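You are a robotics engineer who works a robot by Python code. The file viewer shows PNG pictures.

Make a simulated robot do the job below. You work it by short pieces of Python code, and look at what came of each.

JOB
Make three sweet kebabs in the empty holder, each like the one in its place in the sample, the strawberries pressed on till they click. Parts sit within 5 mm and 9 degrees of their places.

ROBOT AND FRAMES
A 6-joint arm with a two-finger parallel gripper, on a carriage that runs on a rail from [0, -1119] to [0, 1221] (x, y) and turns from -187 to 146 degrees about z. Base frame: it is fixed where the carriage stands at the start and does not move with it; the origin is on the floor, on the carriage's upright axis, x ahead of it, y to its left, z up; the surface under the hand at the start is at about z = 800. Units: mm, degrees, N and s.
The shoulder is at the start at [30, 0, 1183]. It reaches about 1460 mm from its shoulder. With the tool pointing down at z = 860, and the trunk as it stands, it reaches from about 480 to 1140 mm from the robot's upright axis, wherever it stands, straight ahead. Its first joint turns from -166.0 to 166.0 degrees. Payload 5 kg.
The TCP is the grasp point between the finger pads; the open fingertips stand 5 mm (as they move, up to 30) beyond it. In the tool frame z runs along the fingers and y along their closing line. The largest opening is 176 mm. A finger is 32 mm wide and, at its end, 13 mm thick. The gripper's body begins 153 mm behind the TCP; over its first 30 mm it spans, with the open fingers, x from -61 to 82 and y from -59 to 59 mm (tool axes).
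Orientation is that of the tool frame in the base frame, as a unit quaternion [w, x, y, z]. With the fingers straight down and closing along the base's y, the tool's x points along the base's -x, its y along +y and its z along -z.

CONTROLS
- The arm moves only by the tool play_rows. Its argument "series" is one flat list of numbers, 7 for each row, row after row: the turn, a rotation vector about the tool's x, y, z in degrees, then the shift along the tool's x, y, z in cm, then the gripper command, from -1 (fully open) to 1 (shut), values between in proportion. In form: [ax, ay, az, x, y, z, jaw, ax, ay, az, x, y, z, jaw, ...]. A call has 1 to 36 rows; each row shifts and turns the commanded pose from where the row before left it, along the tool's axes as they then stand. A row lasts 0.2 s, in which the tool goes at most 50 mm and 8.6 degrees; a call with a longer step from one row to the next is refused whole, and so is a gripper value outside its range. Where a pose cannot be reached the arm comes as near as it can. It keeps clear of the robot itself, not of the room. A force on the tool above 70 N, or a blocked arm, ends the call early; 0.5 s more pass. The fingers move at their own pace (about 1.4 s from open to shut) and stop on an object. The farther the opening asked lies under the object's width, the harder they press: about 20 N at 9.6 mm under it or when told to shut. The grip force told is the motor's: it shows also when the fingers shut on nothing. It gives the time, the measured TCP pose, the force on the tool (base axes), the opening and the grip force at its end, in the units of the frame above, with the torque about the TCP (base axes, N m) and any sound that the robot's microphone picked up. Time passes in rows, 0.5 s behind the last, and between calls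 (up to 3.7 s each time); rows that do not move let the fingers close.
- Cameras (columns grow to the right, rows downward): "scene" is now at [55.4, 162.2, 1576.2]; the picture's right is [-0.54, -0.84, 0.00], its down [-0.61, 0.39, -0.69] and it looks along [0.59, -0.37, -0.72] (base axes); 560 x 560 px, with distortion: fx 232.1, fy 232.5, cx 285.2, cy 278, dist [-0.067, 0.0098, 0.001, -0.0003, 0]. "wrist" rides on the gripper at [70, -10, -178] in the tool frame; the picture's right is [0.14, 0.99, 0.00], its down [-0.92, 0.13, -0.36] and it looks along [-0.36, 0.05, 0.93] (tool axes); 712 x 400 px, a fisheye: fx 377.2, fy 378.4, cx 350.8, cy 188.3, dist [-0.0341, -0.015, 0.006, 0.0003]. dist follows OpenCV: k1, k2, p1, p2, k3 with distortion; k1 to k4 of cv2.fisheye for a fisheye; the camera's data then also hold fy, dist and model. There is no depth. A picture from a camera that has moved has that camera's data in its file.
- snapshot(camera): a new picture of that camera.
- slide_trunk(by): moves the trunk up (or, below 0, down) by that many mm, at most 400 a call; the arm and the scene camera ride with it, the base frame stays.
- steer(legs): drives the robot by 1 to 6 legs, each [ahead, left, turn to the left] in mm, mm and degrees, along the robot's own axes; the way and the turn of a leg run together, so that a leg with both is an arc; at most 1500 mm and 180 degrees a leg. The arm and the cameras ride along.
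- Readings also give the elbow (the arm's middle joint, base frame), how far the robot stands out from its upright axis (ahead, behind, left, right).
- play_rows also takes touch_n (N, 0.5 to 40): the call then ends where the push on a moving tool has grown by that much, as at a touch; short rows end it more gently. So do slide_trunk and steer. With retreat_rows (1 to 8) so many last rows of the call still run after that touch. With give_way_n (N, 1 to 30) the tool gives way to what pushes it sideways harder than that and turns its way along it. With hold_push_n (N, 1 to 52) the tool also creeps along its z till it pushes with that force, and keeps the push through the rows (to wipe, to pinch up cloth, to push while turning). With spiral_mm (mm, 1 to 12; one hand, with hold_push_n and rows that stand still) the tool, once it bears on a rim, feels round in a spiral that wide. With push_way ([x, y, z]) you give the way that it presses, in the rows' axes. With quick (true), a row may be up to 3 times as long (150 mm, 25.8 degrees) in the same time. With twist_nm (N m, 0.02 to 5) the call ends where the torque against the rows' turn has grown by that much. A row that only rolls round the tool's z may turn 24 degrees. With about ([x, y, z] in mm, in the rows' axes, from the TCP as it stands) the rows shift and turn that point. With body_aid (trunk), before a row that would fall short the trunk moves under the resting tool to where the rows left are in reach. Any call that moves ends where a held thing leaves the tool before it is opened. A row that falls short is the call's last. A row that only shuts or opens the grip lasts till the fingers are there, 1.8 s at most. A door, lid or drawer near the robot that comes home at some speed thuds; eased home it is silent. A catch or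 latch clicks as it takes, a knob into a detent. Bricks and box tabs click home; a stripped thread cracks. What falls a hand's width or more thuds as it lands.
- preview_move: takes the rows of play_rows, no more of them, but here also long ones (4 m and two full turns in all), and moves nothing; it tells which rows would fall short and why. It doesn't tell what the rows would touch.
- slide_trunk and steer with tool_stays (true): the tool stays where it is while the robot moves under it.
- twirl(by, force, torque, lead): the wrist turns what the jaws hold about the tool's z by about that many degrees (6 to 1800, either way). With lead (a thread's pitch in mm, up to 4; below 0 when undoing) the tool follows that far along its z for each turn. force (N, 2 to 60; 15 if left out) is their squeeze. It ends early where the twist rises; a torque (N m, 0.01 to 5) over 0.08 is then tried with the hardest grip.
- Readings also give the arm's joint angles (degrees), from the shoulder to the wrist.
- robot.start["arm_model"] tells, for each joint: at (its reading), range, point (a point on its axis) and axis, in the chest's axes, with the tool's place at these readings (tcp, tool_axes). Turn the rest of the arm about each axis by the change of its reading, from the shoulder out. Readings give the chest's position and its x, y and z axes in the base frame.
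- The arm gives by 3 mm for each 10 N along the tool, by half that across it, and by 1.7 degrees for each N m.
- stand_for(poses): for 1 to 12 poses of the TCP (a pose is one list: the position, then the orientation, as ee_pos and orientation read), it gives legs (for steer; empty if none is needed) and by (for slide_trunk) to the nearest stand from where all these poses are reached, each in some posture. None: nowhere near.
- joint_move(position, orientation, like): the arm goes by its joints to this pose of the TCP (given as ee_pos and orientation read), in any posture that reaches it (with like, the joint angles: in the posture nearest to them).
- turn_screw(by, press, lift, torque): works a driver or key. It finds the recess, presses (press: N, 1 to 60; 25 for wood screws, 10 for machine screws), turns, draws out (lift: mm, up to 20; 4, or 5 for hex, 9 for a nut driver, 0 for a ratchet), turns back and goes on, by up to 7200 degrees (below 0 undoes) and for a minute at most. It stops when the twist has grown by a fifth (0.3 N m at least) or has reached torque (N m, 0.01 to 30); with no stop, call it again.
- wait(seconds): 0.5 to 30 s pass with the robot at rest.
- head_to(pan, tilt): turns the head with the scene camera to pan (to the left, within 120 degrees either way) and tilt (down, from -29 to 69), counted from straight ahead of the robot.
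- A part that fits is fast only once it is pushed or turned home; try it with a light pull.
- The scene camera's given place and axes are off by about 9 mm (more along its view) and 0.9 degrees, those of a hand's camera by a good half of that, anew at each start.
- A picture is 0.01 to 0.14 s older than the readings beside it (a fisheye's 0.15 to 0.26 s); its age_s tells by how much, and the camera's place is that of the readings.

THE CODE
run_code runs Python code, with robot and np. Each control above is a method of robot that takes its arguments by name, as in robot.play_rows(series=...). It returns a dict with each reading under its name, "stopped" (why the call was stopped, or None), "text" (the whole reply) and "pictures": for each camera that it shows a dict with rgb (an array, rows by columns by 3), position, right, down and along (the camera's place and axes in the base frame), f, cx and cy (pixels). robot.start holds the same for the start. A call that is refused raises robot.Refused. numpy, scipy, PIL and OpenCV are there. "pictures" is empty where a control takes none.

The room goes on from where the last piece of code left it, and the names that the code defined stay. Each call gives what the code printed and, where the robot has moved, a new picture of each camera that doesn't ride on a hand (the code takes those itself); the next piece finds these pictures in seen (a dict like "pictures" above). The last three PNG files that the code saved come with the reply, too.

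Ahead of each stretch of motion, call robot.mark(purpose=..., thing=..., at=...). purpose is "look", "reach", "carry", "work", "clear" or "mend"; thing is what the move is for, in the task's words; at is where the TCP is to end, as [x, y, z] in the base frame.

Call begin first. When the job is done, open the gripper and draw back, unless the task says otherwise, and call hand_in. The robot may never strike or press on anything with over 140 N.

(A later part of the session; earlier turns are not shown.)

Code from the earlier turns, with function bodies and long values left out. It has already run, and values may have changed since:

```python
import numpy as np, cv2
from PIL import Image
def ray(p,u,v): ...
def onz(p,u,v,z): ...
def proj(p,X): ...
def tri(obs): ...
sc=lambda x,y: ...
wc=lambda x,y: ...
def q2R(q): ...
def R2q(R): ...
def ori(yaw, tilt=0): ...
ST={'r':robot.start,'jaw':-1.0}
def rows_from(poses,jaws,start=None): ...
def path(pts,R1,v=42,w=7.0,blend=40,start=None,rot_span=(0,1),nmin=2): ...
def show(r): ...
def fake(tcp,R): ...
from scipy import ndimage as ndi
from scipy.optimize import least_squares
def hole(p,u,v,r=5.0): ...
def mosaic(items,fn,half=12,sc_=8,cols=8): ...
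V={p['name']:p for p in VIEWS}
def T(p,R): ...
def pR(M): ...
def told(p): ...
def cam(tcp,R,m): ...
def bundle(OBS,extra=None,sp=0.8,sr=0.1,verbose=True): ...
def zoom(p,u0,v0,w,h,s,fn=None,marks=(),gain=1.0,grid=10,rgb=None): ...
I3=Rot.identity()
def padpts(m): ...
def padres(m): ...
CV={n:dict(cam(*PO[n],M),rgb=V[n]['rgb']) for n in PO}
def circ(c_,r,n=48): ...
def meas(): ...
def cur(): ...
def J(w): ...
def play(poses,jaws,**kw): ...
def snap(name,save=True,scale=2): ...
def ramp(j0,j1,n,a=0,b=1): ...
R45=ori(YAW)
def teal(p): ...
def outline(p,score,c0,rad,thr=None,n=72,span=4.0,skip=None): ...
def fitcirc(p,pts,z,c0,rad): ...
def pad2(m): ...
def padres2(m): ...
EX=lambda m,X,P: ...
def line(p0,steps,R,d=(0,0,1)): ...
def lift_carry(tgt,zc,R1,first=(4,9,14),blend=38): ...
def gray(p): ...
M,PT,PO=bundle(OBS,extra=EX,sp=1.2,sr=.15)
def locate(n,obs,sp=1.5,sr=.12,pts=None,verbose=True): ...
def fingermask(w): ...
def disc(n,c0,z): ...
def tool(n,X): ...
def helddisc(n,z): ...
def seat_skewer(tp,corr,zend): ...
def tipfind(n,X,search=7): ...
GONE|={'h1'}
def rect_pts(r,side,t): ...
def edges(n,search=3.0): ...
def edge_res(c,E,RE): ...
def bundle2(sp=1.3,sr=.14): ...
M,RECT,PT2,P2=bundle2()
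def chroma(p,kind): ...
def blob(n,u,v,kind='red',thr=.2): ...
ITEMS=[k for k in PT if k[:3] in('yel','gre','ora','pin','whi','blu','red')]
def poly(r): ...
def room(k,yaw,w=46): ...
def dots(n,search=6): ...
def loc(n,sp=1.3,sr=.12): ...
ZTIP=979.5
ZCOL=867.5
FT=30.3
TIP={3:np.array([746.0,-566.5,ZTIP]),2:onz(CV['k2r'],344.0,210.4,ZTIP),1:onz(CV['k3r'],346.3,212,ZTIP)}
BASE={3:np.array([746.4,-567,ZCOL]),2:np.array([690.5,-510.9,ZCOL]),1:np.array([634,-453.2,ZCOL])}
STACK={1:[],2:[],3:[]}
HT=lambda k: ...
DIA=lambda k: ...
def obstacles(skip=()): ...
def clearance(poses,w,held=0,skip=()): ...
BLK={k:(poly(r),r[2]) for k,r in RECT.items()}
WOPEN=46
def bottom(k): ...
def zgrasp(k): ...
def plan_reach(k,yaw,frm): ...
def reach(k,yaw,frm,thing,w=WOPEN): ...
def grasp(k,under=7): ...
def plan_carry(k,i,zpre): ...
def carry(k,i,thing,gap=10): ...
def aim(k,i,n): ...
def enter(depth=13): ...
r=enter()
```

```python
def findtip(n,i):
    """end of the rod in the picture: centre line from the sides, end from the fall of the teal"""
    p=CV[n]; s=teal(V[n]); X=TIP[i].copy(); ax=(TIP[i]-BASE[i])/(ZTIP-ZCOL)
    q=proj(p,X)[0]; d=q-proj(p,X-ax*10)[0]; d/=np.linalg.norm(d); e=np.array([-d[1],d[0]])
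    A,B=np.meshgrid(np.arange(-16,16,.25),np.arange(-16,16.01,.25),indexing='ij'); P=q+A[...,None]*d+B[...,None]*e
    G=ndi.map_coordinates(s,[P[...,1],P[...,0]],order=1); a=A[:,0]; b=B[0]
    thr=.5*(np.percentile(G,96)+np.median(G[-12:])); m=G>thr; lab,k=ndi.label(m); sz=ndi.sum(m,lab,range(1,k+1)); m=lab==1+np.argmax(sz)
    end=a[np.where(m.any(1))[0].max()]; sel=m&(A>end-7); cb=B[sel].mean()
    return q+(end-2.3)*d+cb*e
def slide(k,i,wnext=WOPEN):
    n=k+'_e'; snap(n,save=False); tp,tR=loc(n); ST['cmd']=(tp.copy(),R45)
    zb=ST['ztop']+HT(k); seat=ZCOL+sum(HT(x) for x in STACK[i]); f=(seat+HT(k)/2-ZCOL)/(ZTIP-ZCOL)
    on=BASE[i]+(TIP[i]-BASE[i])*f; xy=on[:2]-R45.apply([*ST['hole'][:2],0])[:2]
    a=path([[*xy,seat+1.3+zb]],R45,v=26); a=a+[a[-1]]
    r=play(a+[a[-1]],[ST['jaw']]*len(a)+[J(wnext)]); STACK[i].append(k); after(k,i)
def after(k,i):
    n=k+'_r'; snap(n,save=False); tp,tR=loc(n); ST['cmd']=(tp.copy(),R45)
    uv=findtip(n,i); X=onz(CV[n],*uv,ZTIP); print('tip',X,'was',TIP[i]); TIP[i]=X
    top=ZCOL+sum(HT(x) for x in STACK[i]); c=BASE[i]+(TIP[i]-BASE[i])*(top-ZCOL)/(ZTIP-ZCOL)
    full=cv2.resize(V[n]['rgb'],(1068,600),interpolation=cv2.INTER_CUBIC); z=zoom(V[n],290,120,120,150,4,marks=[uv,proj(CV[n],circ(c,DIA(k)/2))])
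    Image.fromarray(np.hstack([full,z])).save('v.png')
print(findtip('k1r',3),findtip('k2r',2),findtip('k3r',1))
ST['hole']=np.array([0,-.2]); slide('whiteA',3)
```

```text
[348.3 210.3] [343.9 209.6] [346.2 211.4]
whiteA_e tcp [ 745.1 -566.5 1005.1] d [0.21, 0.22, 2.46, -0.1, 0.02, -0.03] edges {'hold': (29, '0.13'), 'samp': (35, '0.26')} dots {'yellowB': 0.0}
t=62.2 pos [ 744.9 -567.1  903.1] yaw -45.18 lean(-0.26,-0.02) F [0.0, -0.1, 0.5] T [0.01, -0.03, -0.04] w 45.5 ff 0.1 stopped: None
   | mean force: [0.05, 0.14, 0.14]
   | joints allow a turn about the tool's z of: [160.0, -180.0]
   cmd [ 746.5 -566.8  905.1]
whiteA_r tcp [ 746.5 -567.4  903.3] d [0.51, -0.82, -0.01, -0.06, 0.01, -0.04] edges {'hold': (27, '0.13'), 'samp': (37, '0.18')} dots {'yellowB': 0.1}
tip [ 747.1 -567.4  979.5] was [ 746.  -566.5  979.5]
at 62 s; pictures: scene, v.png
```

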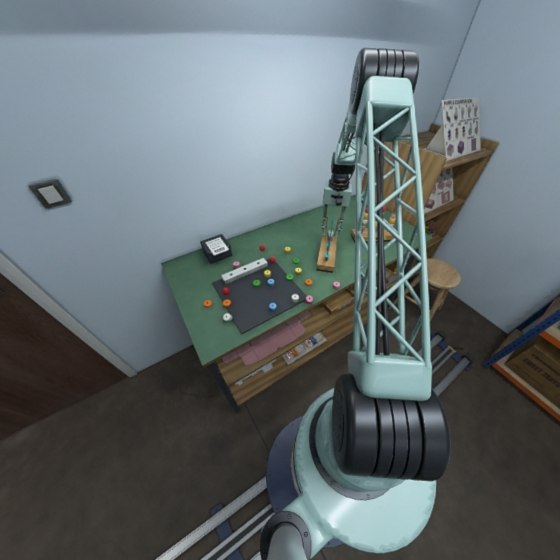

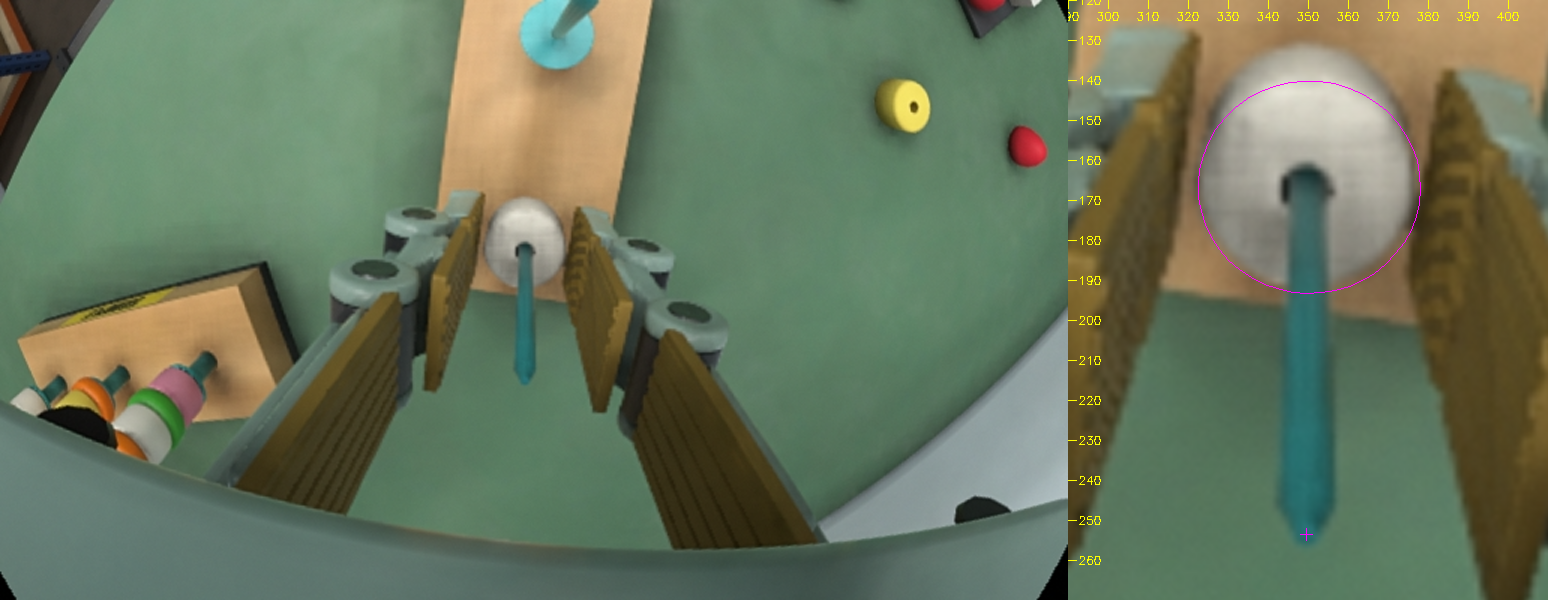

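```python
import shutil,os
def keep(fn): os.replace('v.png',fn)
_aim=aim
def aim(k,i,n):
    _aim(k,i,n); ST['hole']=tool(n,TIP[i])[:2]-ST['corr']
def slide(k,i,wnext=WOPEN):
    p0,_=cur(); p0=p0.copy(); p0[2]=.6*p0[2]+.4*ST['r']['ee_pos'][2]; ST['cmd']=(p0,R45)
    zb=ST['ztop']+HT(k); seat=ZCOL+sum(HT(x) for x in STACK[i]); f=(seat+HT(k)/2-ZCOL)/(ZTIP-ZCOL)
    on=BASE[i]+(TIP[i]-BASE[i])*f; xy=on[:2]-R45.apply([*ST['hole'][:2],0])[:2]
    a=path([[*xy,seat+1.3+zb]],R45,v=26); a=a+[a[-1]]
    r=play(a+[a[-1]],[ST['jaw']]*len(a)+[J(wnext)]); STACK[i].append(k); after(k,i)
reach('orangeC',-45,3,'orange ring for the right kebab'); keep('g.png')
assert np.linalg.norm(tool('orangeC_g',ST['obj'])[:2])<5
r=grasp('orangeC'); assert 27<r['width']<35 and r['finger_force']>4
Image.fromarray(V['orangeC_c']['rgb']).resize((1068,600),Image.LANCZOS).save('c.png')
```

```text
rows 16 clear (1.2, 'rod1') leaves axis at z 1000.3009010231294 [ 744.4 -564.  1041.4]
Traceback (most recent call last):
  File "code41", line 13, in <module>
    reach('orangeC',-45,3,'orange ring for the right kebab'); keep('g.png')
    ~~~~~^^^^^^^^^^^^^^^^^^^^^^^^^^^^^^^^^^^^^^^^^^^^^^^^^^^
  File "code37", line 17, in reach
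    assert c[0]>4
           ^^^^^^
AssertionError
at 62 s; pictures: none, as the robot has not moved
```

```python
def obstacles(skip=()):
    ob=[(k,PT[k][:2],16,PT[k][2]+(22 if k[:3]=='red' else 0)) for k in ITEMS if k not in GONE and k not in skip]
    for i in TIP:
        if 'rod%d'%i not in skip: ob.append(('rod%d'%i,TIP[i][:2],3,ZTIP))
        top=ZCOL+sum(HT(k) for k in STACK[i][:5])
        if i not in skip: ob.append(('stack%d'%i,BASE[i][:2],16,1006 if len(STACK[i])==6 else top))
    for q in([699.5,-763.2],[665,-835.6],[630,-908]): ob.append(('sample',np.array(q),17,1006))
    return ob
def tall(poses,w,held=0,skip=()):
    return clearance(poses,w,held,skip=tuple(skip)+tuple(ITEMS))
def plan_reach(k,yaw,frm):
    p0,R0=cur(); t=np.r_[PT[k][:2],zgrasp(k)+13]; d=t[:2]-p0[:2]; L=np.linalg.norm(d); d/=L; best=None
    zc=1056 if len(STACK[frm])<6 else 1080
    for dz in(0,12):
      for s in(100,140,180,220,260):
        pts=[[*p0[:2],zc+dz],[*(p0[:2]+d*min(s,L*.8)),zc+dz],[*t[:2],t[2]+85],t]
        a=line(p0,[7],R0); a=a+path(pts,ori(yaw),blend=[34,60,50],start=a[-1],rot_span=(.3,.85),v=44)
        c=tall(a,WOPEN,skip=(frm,))
        if best is None or c[0]>best[0][0]+.5: best=(c,a)
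        if c[0]>=15: return a
    return best[1]
def plan_carry(k,i,zpre,held):
    p0,R0=cur(); t=np.r_[TIP[i][:2],zpre]; d=t[:2]-p0[:2]; L=np.linalg.norm(d); d/=L; best=None
    for dz in(20,32,44):
      for s in(90,130,170,210,250):
        zc=zpre+dz; pts=[[*p0[:2],p0[2]+85],[*(t[:2]-d*min(s,L*.8)),zc],[*t[:2],zc],t]
        a=line(p0,[5,12],R0); a=a+path(pts,R45,blend=[45,60,dz+2],start=a[-1],rot_span=(.15,.8),v=42)
        c=clearance(a[3:],DIA(k),held=held,skip=tuple(ITEMS)+(i,'rod%d'%i),start=a[2]); c2=clearance(a[3:],DIA(k),held=held,skip=tuple(ITEMS),start=a[2])
        sc_=min(c[0],c2[0]+8)
        if best is None or sc_>best[0]+.5: best=(sc_,a)
        if sc_>=15: return a
    return best[1]
_cl=clearance
def clearance(poses,w,held=0,skip=(),start=None):
    old=ST['cmd']
    if start is not None: ST['cmd']=start
    try: return _cl(poses,w,held,skip)
    finally: ST['cmd']=old
def carry(k,i,thing,gap=10,zb=None):
    zb=zb or ST['ztop']+HT(k); a=plan_carry(k,i,ZTIP+gap+zb,zb-FT)
    c=clearance(a[3:],DIA(k),held=zb-FT,skip=(k,),start=a[2]); print('rows',len(a),'clear',c); assert c[0]>4
    seat=ZCOL+sum(HT(x) for x in STACK[i])
    robot.mark(purpose='carry',thing=thing,at=[float(x) for x in np.r_[BASE[i][:2],seat+zb].round()])
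    r=play(a,ST['jaw']); n=k+'_p'; snap(n,save=False); tp,tR=loc(n); ST['cmd']=(tp.copy(),R45)
    if k[:3]!='red': aim(k,i,n)
reach('orangeC',-45,3,'orange ring for the right kebab'); keep('g.png')
assert np.linalg.norm(tool('orangeC_g',ST['obj'])[:2])<5
r=grasp('orangeC'); assert 27<r['width']<35 and r['finger_force']>4
Image.fromarray(V['orangeC_c']['rgb']).resize((1068,600),Image.LANCZOS).save('c.png')
```

```text
rows 16 clear (19.6, 'rod3') leaves axis at z 1003.2890201138204 [ 743.1 -562.  1045.1]
t=65.9 pos [ 585.2 -311.1  844. ] yaw -45.18 lean(-0.26,-0.02) F [-0.5, 0.2, -0.7] T [0.04, -0.06, -0.01] w 45.0 ff 0.2 stopped: None
   | joints allow a turn about the tool's z of: [150.0, -190.0]
   cmd [ 587.7 -313.8  842. ]
orangeC_g tcp [ 585.8 -310.9  842.8] d [0.05, -0.01, -0.83, -0.05, 0.13, 0.0] edges {'hold': (4, '0.07'), 'stand': (49, '0.06')} dots {'greenA': 0.2, 'greenB': 0.1, 'orangeC': 0.3, 'pinkC': 0.1, 'yellowA': 0.2, 'blue2': 0.3, 'seA': 0.1, 'seB': 0.3}
sweet at [ 587.6 -313.7  808.4] map [ 587.7 -313.8  808.4] tool [-3.3 -0.5 34.4]
t=67.6 pos [ 588.  -315.4  829.6] yaw -45.03 lean(-0.21,0.09) F [0.7, -0.2, 0.4] T [-0.02, -0.01, -0.01] w 32.7 ff 14.2 stopped: None
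   | joints allow a turn about the tool's z of: [160.0, -190.0]
   cmd [ 587.6 -313.7  829. ]
at 68 s; pictures: scene, g.png, c.png
```

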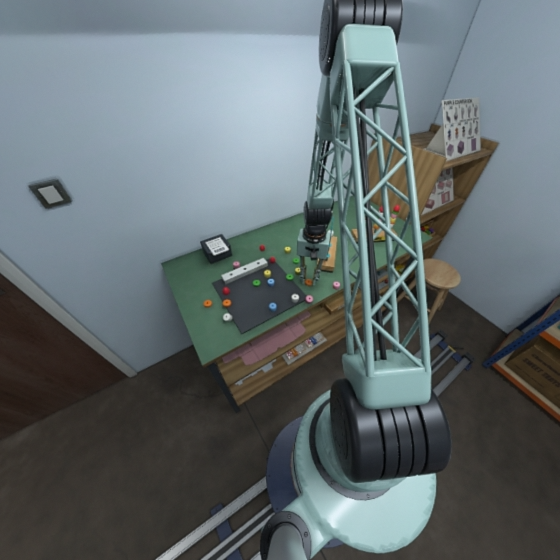

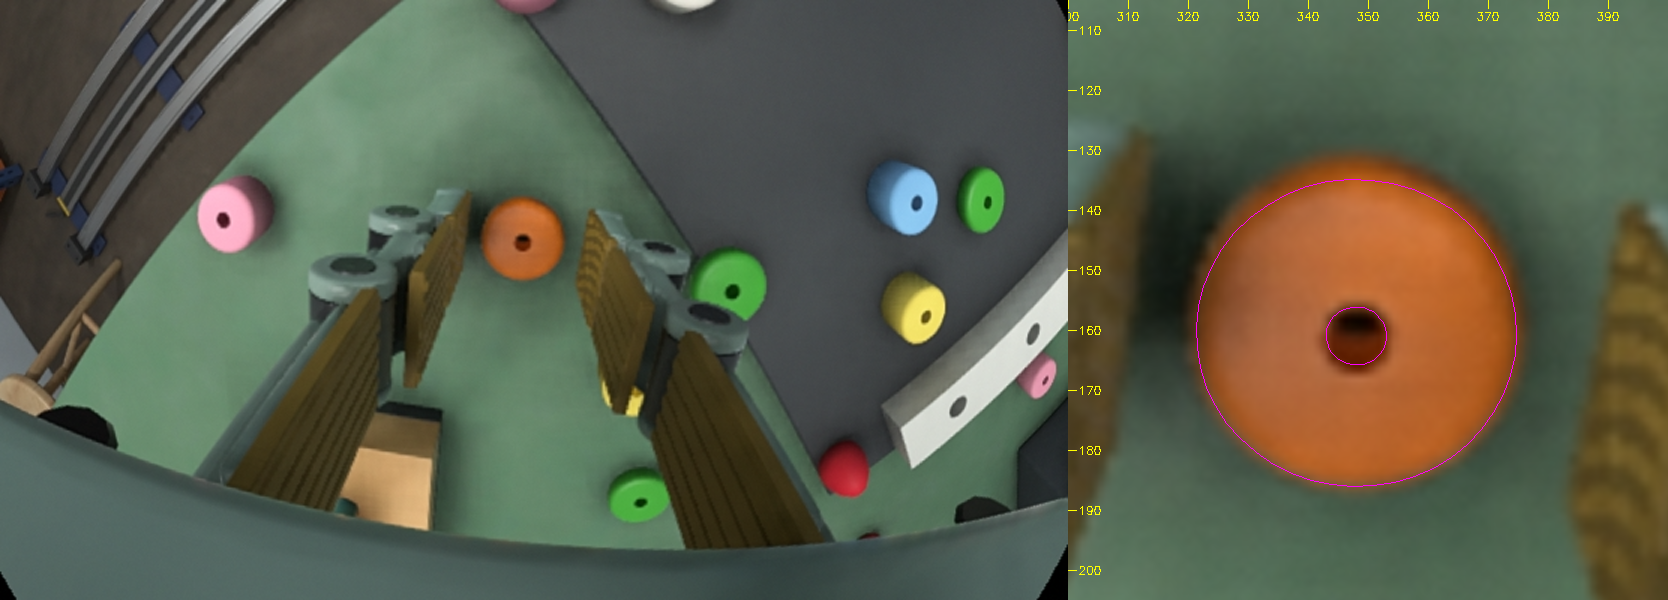

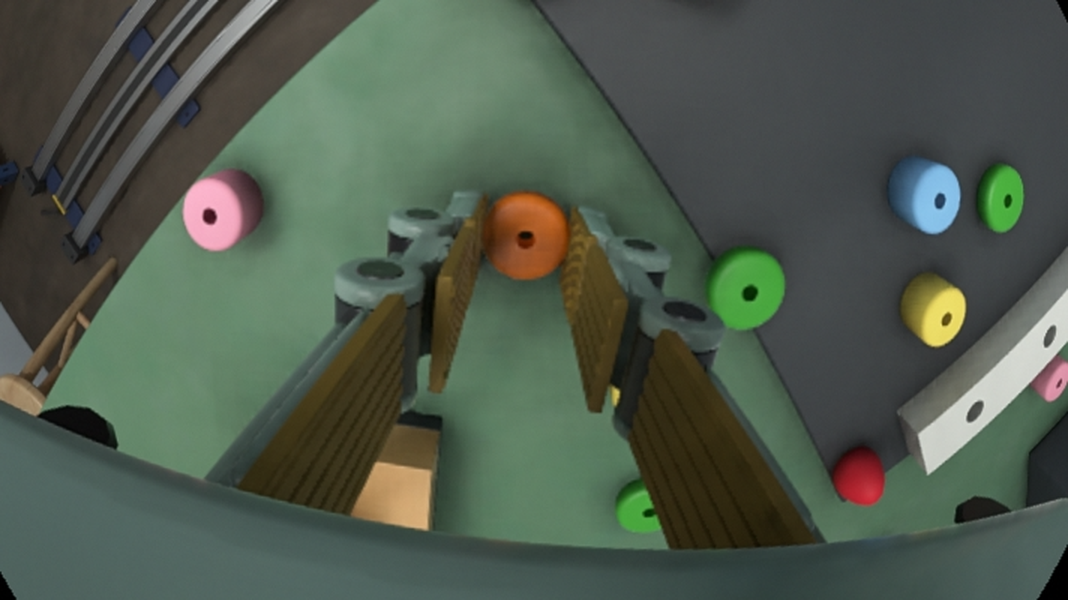

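```python
def hole2(p,u,v,r=6.2):
    """fit a round hole by the colour step along rays"""
    f=p['rgb'].astype(float); c=np.array([u,v],float); th=np.linspace(0,2*np.pi,48,endpoint=False); rr=np.arange(2.5,10.01,.125)
    for it in range(3):
        P=c+rr[None,:,None]*np.c_[np.cos(th),np.sin(th)][:,None,:]
        col=np.stack([ndi.map_coordinates(f[...,k],[P[...,1],P[...,0]],order=1) for k in range(3)],-1)
        g=np.linalg.norm(ndi.gaussian_filter1d(col,4,axis=1,order=1),axis=2); j=g.argmax(1); Q=P[np.arange(48),j]
        s=least_squares(lambda x:np.r_[np.linalg.norm(Q-x[:2],axis=1)-x[2],(x[2]-r)*2],[*c,r],loss='cauchy',f_scale=.3); c=s.x[:2]
    return tuple(c)
def aim(k,i,n):
    ct=dict(cam([0,0,0],I3,M),rgb=V[n]['rgb']); zt=ST['ztop']; u,v=proj(ct,[0,0,zt])[0]
    uc=hole2(V[k+'_c'],*hole(V[k+'_c'],u,v,r=10)); uv=hole2(V[n],*uc); h=onz(ct,*uv,zt); t=tool(n,TIP[i]); ST['hole']=h[:2]
    ST['corr']=t[:2]-h[:2]; ST['gap']=t[2]-zt-HT(k); ST['moved']=np.linalg.norm(np.subtract(uv,uc))
    print('hole in tool',h,'moved px %.1f'%ST['moved'],'tip in tool',t,'corr',ST['corr'],'gap %.1f'%ST['gap'])
    top=ZCOL+sum(HT(x) for x in STACK[i]); c=BASE[i]+(TIP[i]-BASE[i])*(top-ZCOL)/(ZTIP-ZCOL)
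    mk=[proj(ct,circ(h,3.3)),proj(ct,circ(h,DIA(k)/2)),proj(CV[n],circ(c,14))]
    full=cv2.resize(V[n]['rgb'],(1068,600),interpolation=cv2.INTER_CUBIC); z=zoom(V[n],300,95,100,100,6,marks=mk)
    Image.fromarray(np.hstack([full,z])).save('v.png')
DIA=lambda k:33 if k[:3] in('gre','ora') else 30
carry('orangeC',3,'orange ring onto the right skewer'); keep('p.png')
```

```text
rows 15 clear (10.0, 'rod3')
t=71.1 pos [ 748.9 -568.6 1022. ] yaw -45.03 lean(-0.26,-0.02) F [0.5, 0.6, 0.9] T [-0.02, -0.08, 0.03] w 32.7 ff 13.2 stopped: None
   | joints allow a turn about the tool's z of: [160.0, -180.0]
   cmd [ 747.1 -567.4 1022.1]
orangeC_p tcp [ 748.6 -568.6 1023.8] d [-0.84, 0.06, 1.46, 0.11, -0.01, 0.02] edges {'hold': (30, '0.10'), 'samp': (28, '0.24')} dots {'yellowB': 0.1}
hole in tool [ 1.8 -0.1 20.6] moved px 0.1 tip in tool [ 1.8 -0.3 44.3] corr [-0.1 -0.2] gap 11.7
at 71 s; pictures: scene, p.png
```

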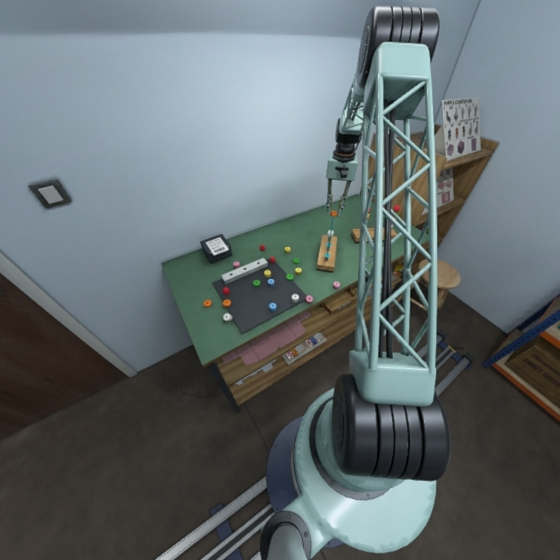

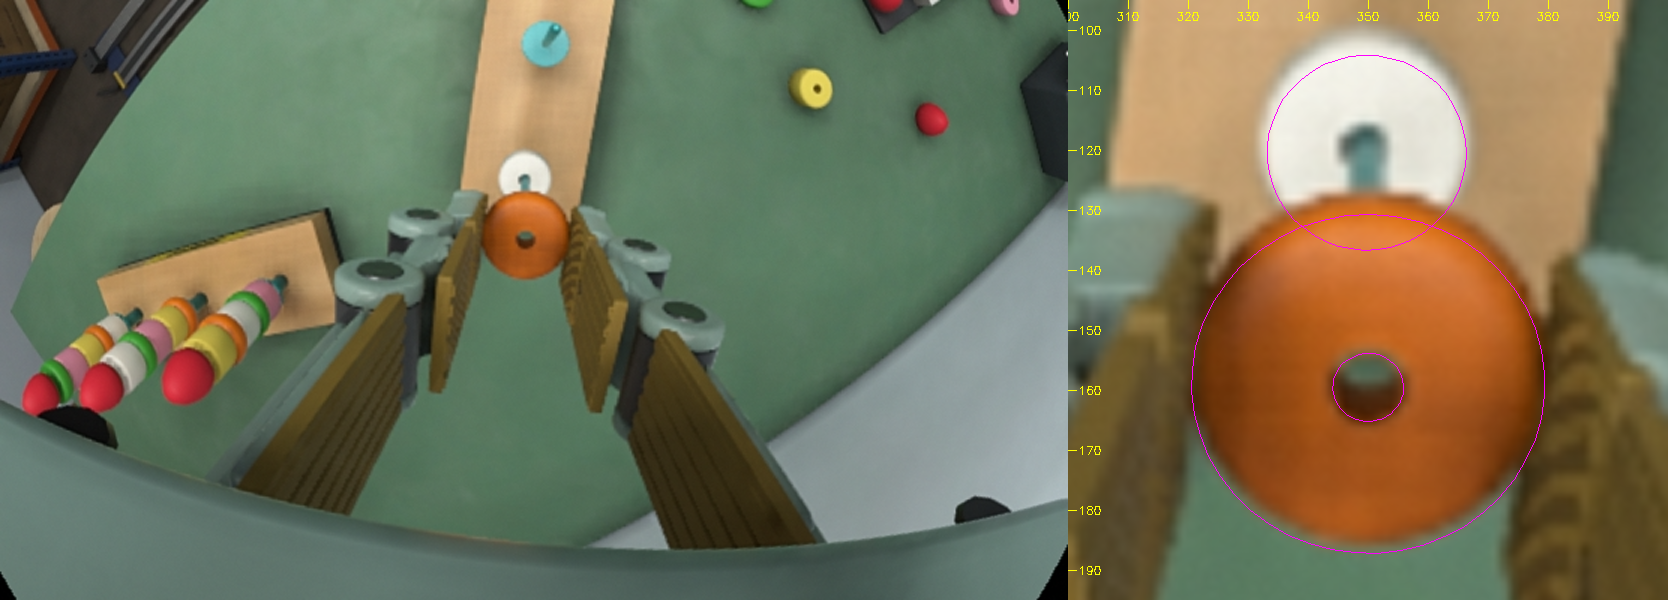

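```python
r=enter(); assert not r['stopped']
snap('orangeC_e',save=False); keepcmd=ST['cmd']; loc('orangeC_e'); print('cmd',keepcmd[0])
slide('orangeC',3); keep('r.png')
```

```text
t=72.8 pos [ 747.2 -568.5  997.4] yaw -45.03 lean(-0.21,0.09) F [0.1, 0.3, -0.8] T [-0.03, 0.0, 0.04] w 32.7 ff 13.2 stopped: None
   | joints allow a turn about the tool's z of: [160.0, -180.0]
   cmd [ 748.5 -568.7  999.1]
orangeC_e tcp [ 749.  -569.5  997.3] d [1.05, -0.91, 0.2, -0.04, -0.01, -0.06] edges {'hold': (28, '0.13'), 'samp': (35, '0.17')} dots {'yellowB': 0.0}
cmd [ 748.5 -568.7  999.1]
t=74.4 pos [ 746.6 -568.5  923.5] yaw -45.18 lean(0.11,-0.04) F [-0.2, 0.0, 0.0] T [0.01, -0.01, -0.04] w 46.3 ff 0.0 stopped: None
   | mean force: [-0.03, -0.07, 1.38]
   | joints allow a turn about the tool's z of: [160.0, -180.0]
   cmd [ 747.9 -568.4  925.4]
orangeC_r tcp [ 748.  -568.9  924.6] d [0.49, -0.99, 1.27, -0.11, 0.02, -0.04] edges {'hold': (27, '0.16'), 'samp': (36, '0.12')} dots {'yellowB': 0.0}
tip [ 747.4 -568.   979.5] was [ 747.1 -567.4  979.5]
at 74 s; pictures: scene, r.png
```

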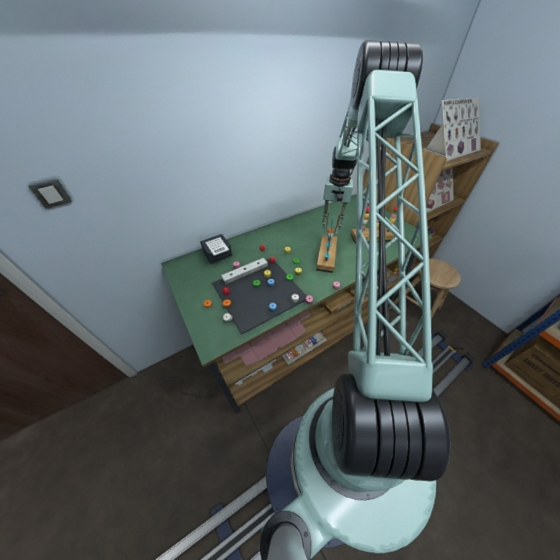

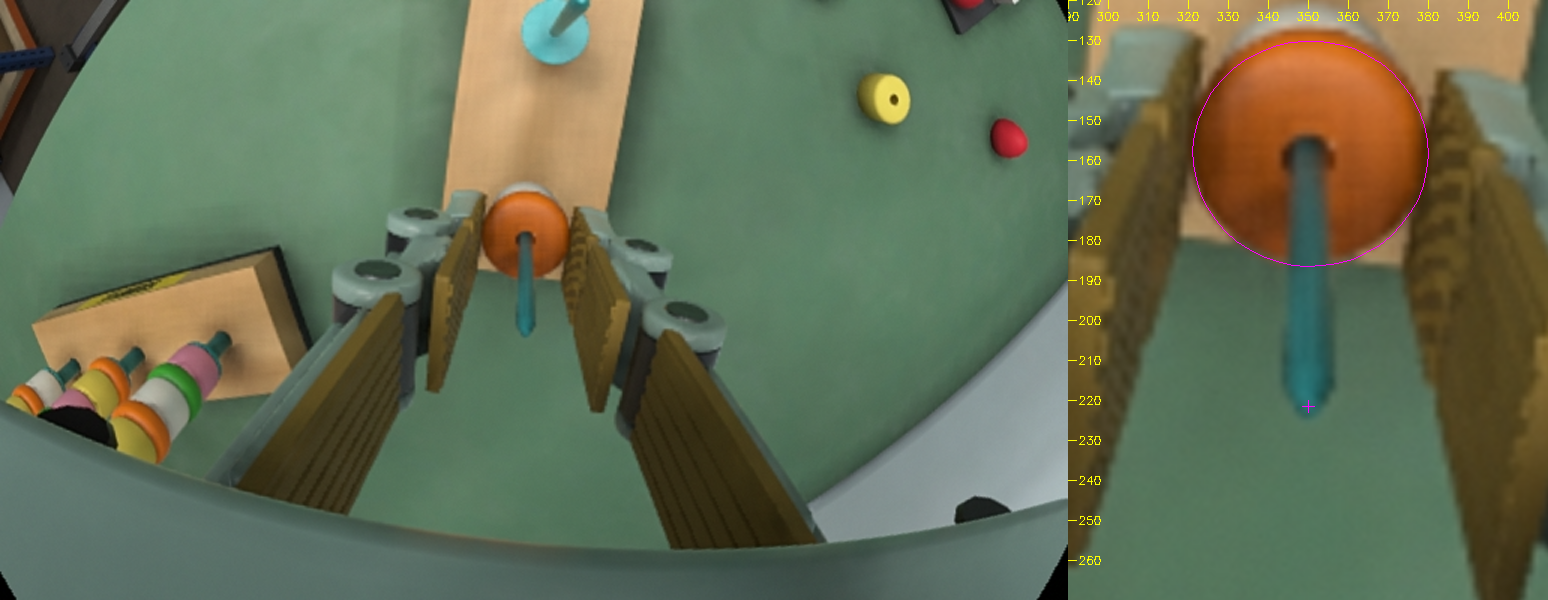

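```python
def slide(k,i,wnext=WOPEN):
    p0,_=cur(); p0=p0.copy(); p0[2]=.6*p0[2]+.4*ST['r']['ee_pos'][2]; ST['cmd']=(p0,R45)
    zb=ST['ztop']+HT(k); seat=ZCOL+sum(HT(x) for x in STACK[i]); f=(seat+HT(k)/2-ZCOL)/(ZTIP-ZCOL)
    on=BASE[i]+(TIP[i]-BASE[i])*f; xy=on[:2]-R45.apply([*ST['hole'][:2],0])[:2]
    a=path([[*xy,seat+2.0+zb]],R45,v=26); a=a+[a[-1]]
    r=play(a+[a[-1]],[ST['jaw']]*len(a)+[J(wnext)]); STACK[i].append(k); after(k,i)
WHERE={1:'left',2:'middle',3:'right'}
def label(k): return {'whi':'white sweet','yel':'yellow sweet','pin':'pink sweet','ora':'orange ring','gre':'green ring','red':'strawberry'}[k[:3]]
def fetch(k,i,frm,yaw=-45):
    reach(k,yaw,frm,'%s for the %s kebab'%(label(k),WHERE[i])); keep('g.png')
    assert np.linalg.norm(tool(k+'_g',ST['obj'])[:2])<6 and np.linalg.norm((ST['obj']-PT[k])[:2])<2.5
    take(k,i)
def take(k,i):
    r=grasp(k); assert DIA(k)-3<r['width']<DIA(k)+2 and r['finger_force']>6
    carry(k,i,'%s onto the %s skewer'%(label(k),WHERE[i])); keep('p.png')
def put(k,i):
    assert np.linalg.norm(ST['corr'])<5 and ST['moved']<1.5 and ST['gap']>4
    r=enter(); assert not r['stopped']
    slide(k,i); keep('r.png')
fetch('yellowB',3,3); put('yellowB',3)
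```

```text
rows 14 clear (19.9, 'rod3') leaves axis at z 1022.1730953118076 [ 755.1 -548.9 1054.5]
t=77.7 pos [ 822.5 -354.5  848.4] yaw -45.18 lean(0.11,-0.04) F [0.5, -0.5, -0.8] T [0.0, -0.03, 0.0] w 46.3 ff 0.0 stopped: None
   | joints allow a turn about the tool's z of: [150.0, -190.0]
   cmd [ 823.4 -354.9  846.3]
yellowB_g tcp [ 823.  -354.3  846.1] d [-0.79, -0.19, -1.32, -0.05, 0.09, 0.08] edges {'hold': (39, '0.09'), 'stand': (4, '0.19')} dots {'greenB': 0.1, 'yellowB': 0.1}
sweet at [ 823.4 -354.9  821. ] map [ 823.4 -354.9  821. ] tool [-0.6 -0.1 25.1]
t=79.2 pos [ 823.2 -356.4  833.5] yaw -45.18 lean(0.11,-0.04) F [-0.1, 0.3, 0.2] T [0.04, 0.02, -0.02] w 25.7 ff 4.9 stopped: None
   | joints allow a turn about the tool's z of: [150.0, -190.0]
   cmd [ 823.4 -354.9  833.3]
Traceback (most recent call last):
  File "code45", line 21, in <module>
    fetch('yellowB',3,3); put('yellowB',3)
    ~~~~~^^^^^^^^^^^^^^^
  File "code45", line 13, in fetch
    take(k,i)
    ~~~~^^^^^
  File "code45", line 15, in take
    r=grasp(k); assert DIA(k)-3<r['width']<DIA(k)+2 and r['finger_force']>6
                       ^^^^^^^^^^^^^^^^^^^^^^^^^^^^^^^^^^^^^^^^^^^^^^^^^^^^
AssertionError
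at 79 s; pictures: scene, g.png
```

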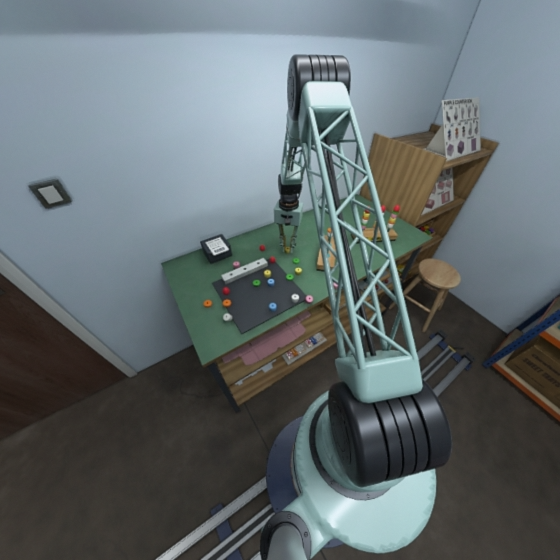

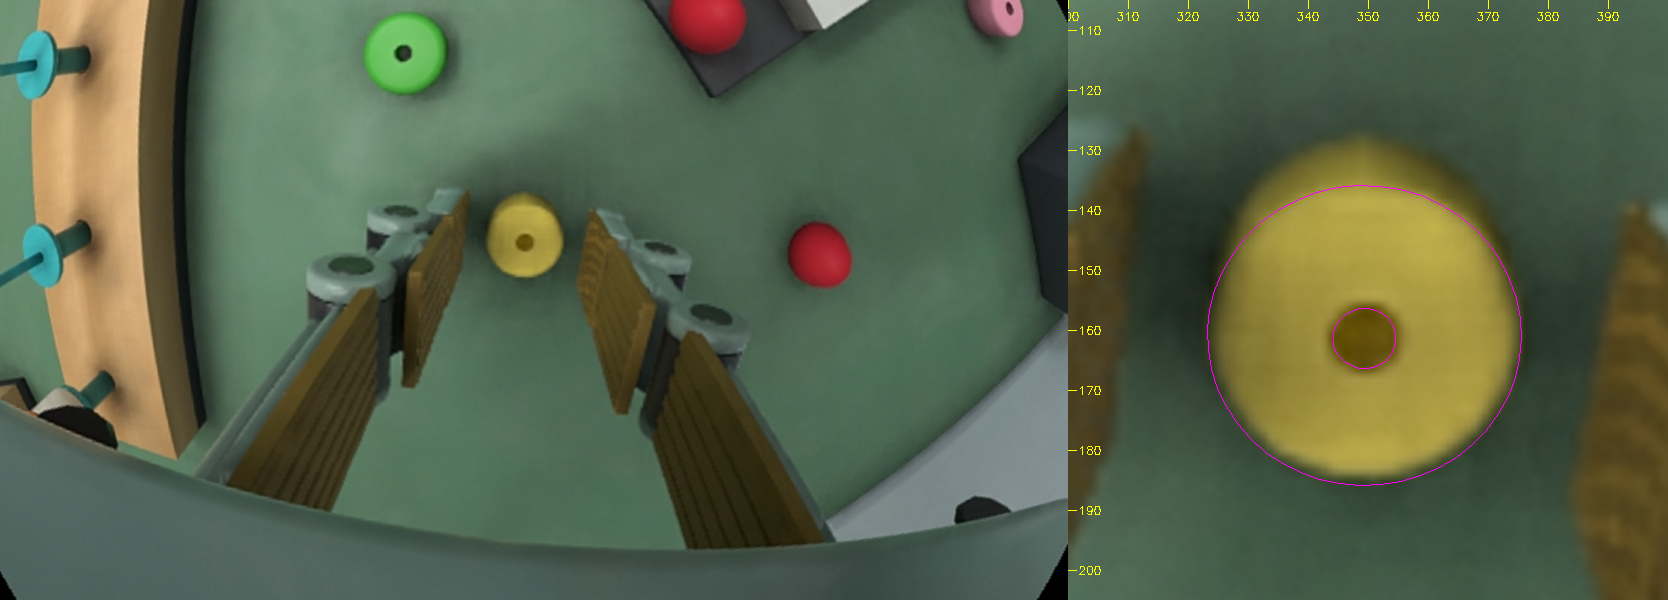

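```python
p=snap('yb2',save=False)
Image.fromarray(np.hstack([zoom(V['yellowB_c'],295,105,110,110,7),zoom(V['whiteA_c'],295,105,110,110,7)])).save('a.png')
Image.fromarray(np.hstack([zoom(V['yb2'],295,105,110,110,7),zoom(V['yellowB_g'],295,105,110,110,7)])).save('b.png')
print(ST['r']['text'])
```

```text
time_s: 79.2
ee_pos: [823.2, -356.4, 833.5]
orientation: [0.001, 0.384, 0.923, 0.0]
contact_force: [-0.1, 0.3, 0.2]
ft_torque: [0.04, 0.02, -0.02]
width: 25.7
finger_force: 4.9
joint angles: [24.1, 54.7, 0.0, 89.4, -0.1, 35.7, 21.0]
elbow: [540.7, -229.0, 1519.5]
joints allow a turn about the tool's z of: [150.0, -190.0]
trunk travel left (down, up): [-150.0, 200.0]
robot x, y, heading: [-3.1, -1.0, -0.3]
stands out: [893.0, 247.0, 1451.0, 1349.0]
chest position: [0.2, 0.3, 1182.2]
chest axes: [[1.0, 0.0, 0.0], [0.0, 1.0, 0.0], [0.0, 0.0, 1.0]]
head pan, tilt: [-32.4, 46.1]
at 79 s; pictures: a.png, b.png
```

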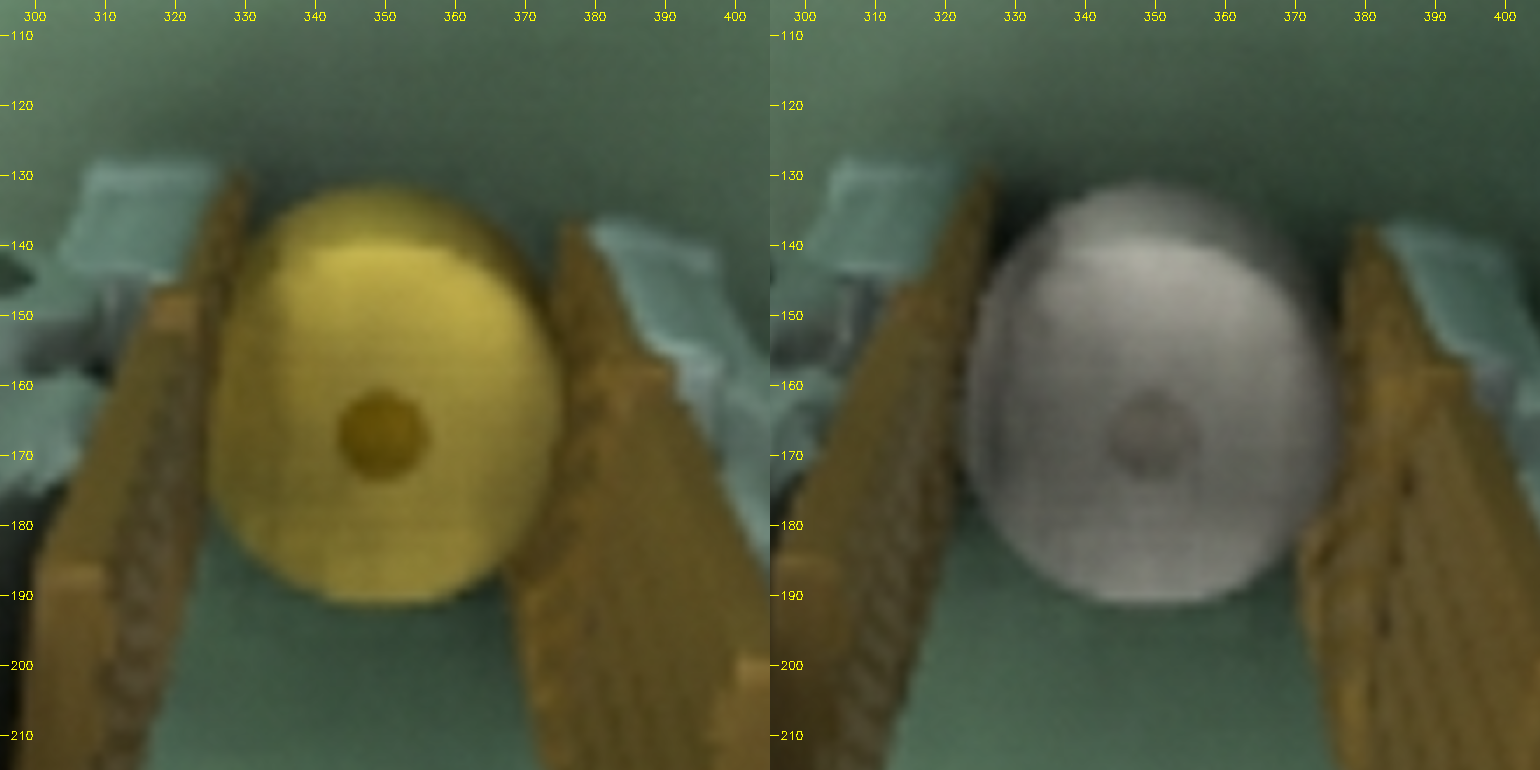

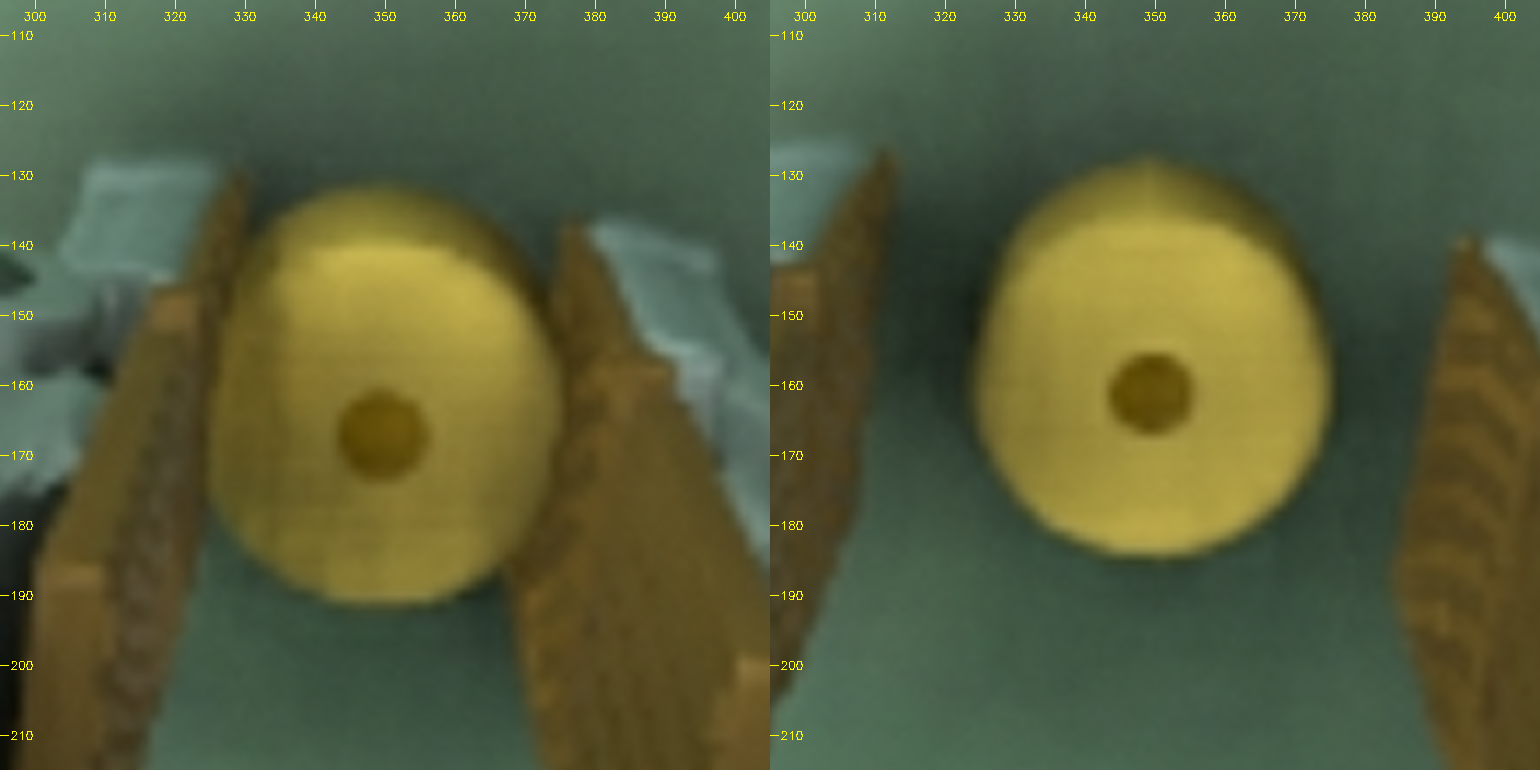

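```python
def take(k,i):
    r=grasp(k); assert DIA(k)-5.5<r['width']<DIA(k)+2 and r['finger_force']>3.5
    carry(k,i,'%s onto the %s skewer'%(label(k),WHERE[i])); keep('p.png')
carry('yellowB',3,'yellow sweet onto the right skewer'); keep('p.png'); put('yellowB',3)
```

```text
rows 13 clear (10.0, 'rod3')
t=82.3 pos [ 746.5 -568.4 1026.8] yaw -45.03 lean(0.04,0.11) F [-0.3, 1.3, -0.2] T [-0.03, 0.0, -0.01] w 25.7 ff 5.4 stopped: None
   | joints allow a turn about the tool's z of: [160.0, -180.0]
   cmd [ 747.4 -568.  1025.8]
yellowB_p tcp [ 747.4 -567.8 1025.6] d [0.17, 0.6, -0.36, 0.05, -0.02, 0.01] edges {'hold': (30, '0.14'), 'samp': (29, '0.20')} dots {}
hole in tool [-0.  -0.1 12.3] moved px 0.2 tip in tool [-0.2 -0.4 46.1] corr [-0.1 -0.3] gap 9.8
t=84.0 pos [ 745.8 -567.9 1003.5] yaw -45.18 lean(0.21,-0.09) F [-0.1, 0.3, 0.1] T [-0.01, 0.0, -0.02] w 25.7 ff 5.1 stopped: None
   | joints allow a turn about the tool's z of: [160.0, -180.0]
   cmd [ 747.3 -568.1 1002.8]
t=85.5 pos [ 745.7 -567.2  941.6] yaw -45.18 lean(0.11,-0.04) F [0.2, 0.1, 0.1] T [0.01, 0.0, 0.03] w 46.0 ff 0.0 stopped: None
   | mean force: [0.24, 0.39, -0.29]
   | joints allow a turn about the tool's z of: [160.0, -180.0]
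   cmd [ 746.8 -567.4  941.8]
yellowB_r tcp [ 746.5 -568.5  942.4] d [-0.07, -0.93, 1.0, -0.06, 0.01, 0.03] edges {'hold': (27, '0.13'), 'samp': (36, '0.27')} dots {}
tip [ 746.9 -567.1  979.5] was [ 747.4 -568.   979.5]
at 86 s; pictures: scene, p.png, r.png
```

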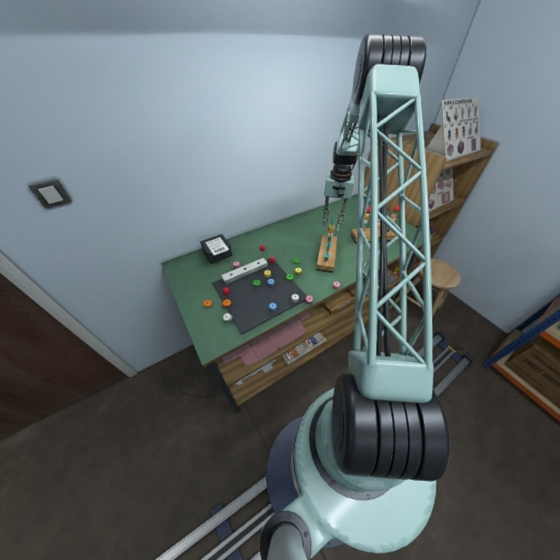

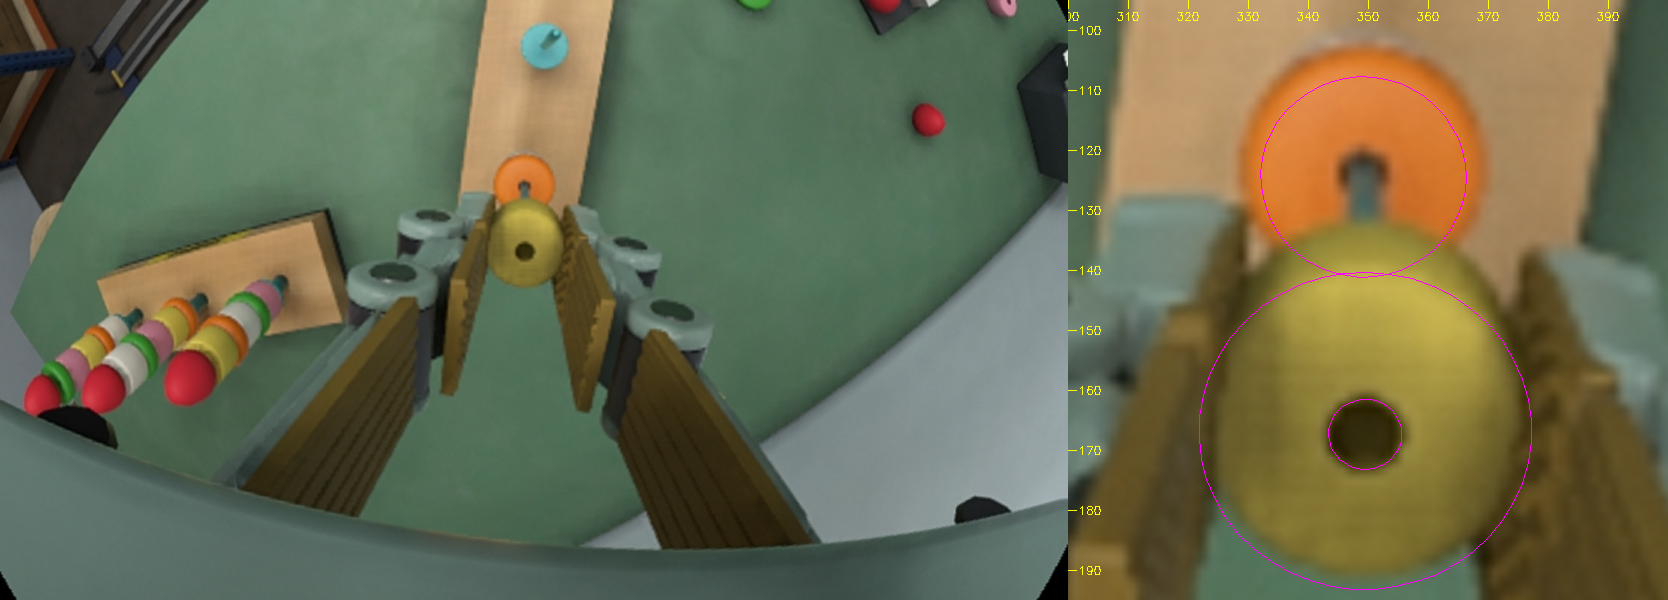

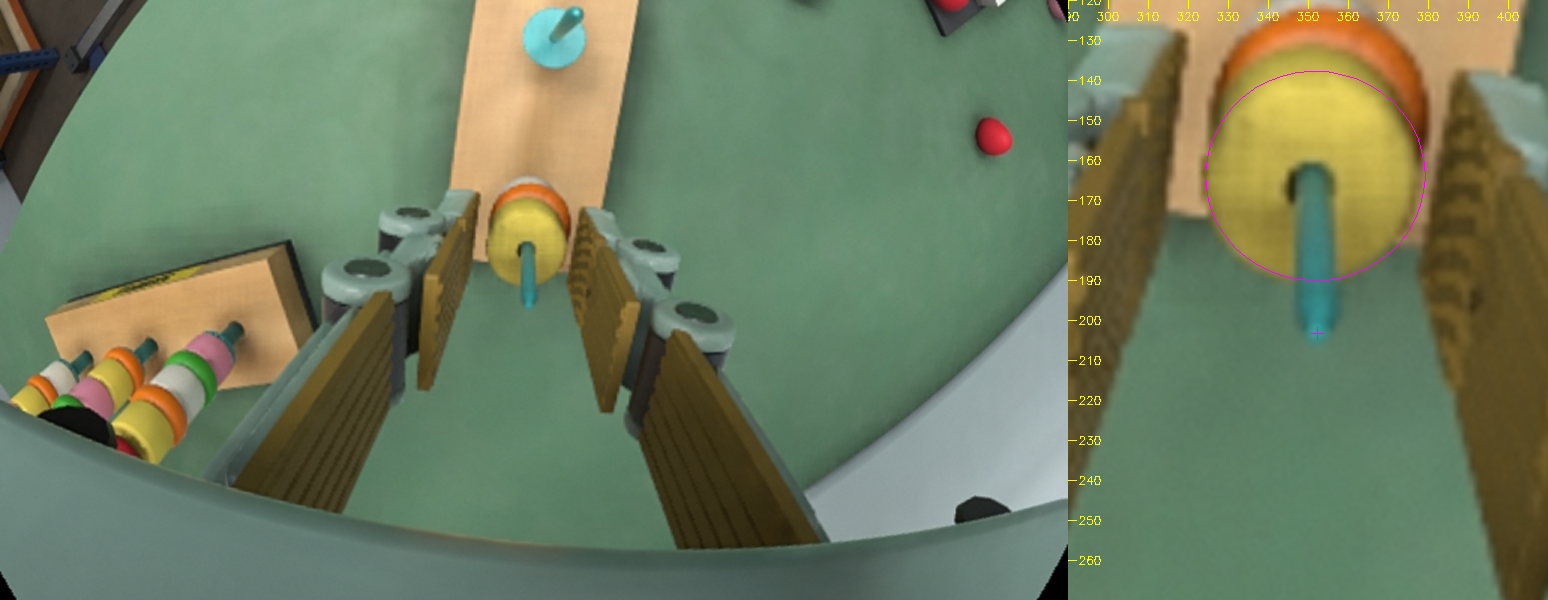

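```python
def take(k,i):
    r=grasp(k,under=7 if HT(k)==12 else 8.5); assert DIA(k)-6.5<r['width']<DIA(k)+2 and r['finger_force']>3.5
    carry(k,i,'%s onto the %s skewer'%(label(k),WHERE[i])); keep('p.png')
fetch('pinkA',3,3,yaw=-17); put('pinkA',3)
```

```text
rows 19 clear (16.9, 'printer') leaves axis at z 998.6237029437355 [ 747.4 -564.8 1040.7]
t=89.8 pos [861.6 -80.7 844.5] yaw -17.02 lean(0.00,0.00) F [-0.1, -0.7, -0.6] T [-0.05, -0.01, -0.02] w 46.0 ff 0.1 stopped: None
   | joints allow a turn about the tool's z of: [160.0, -180.0]
   cmd [863.2 -82.8 846.1]
pinkA_g tcp [861.  -82.8 847.1] d [-0.96, -1.79, 2.66, -0.03, 0.03, -0.02] edges {'stand': (75, '0.11')} dots {'greenB': 0.0, 'pinkA': 0.6, 'seA': 0.2, 'seB': 1.6}
sweet at [863.2 -83.1 820.8] map [863.2 -82.8 820.8] tool [-2.2  0.3 26.3]
t=91.3 pos [864.2 -82.1 831.6] yaw -17.02 lean(0.11,-0.02) F [0.0, 0.2, -0.5] T [0.01, -0.04, -0.03] w 26.0 ff 7.4 stopped: None
   | joints allow a turn about the tool's z of: [160.0, -180.0]
   cmd [863.2 -83.1 833.1]
rows 18 clear (10.0, 'rod3')
t=95.4 pos [ 749.2 -566.3 1022.7] yaw -45.03 lean(-0.36,0.03) F [-0.5, 1.1, -0.2] T [-0.04, -0.04, 0.01] w 26.0 ff 7.2 stopped: None
   | joints allow a turn about the tool's z of: [160.0, -180.0]
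   cmd [ 746.9 -567.1 1025.8]
pinkA_p tcp [ 749.9 -566.4 1023.9] d [0.54, 0.65, 1.08, 0.06, -0.02, -0.02] edges {'hold': (30, '0.16'), 'samp': (29, '0.22')} dots {}
hole in tool [-3.2 -4.4 12.3] moved px 2.2 tip in tool [ 1.5 -2.6 44.4] corr [4.7 1.8] gap 8.1
Traceback (most recent call last):
  File "code48", line 5, in <module>
    fetch('pinkA',3,3,yaw=-17); put('pinkA',3)
                                ~~~^^^^^^^^^^^
  File "code45", line 18, in put
    assert np.linalg.norm(ST['corr'])<5 and ST['moved']<1.5 and ST['gap']>4
           ^^^^^^^^^^^^^^^^^^^^^^^^^^^^^^^^^^^^^^^^^^^^^^^^^^^^^^^^^^^^^^^^
AssertionError
at 95 s; pictures: scene, g.png, p.png
```

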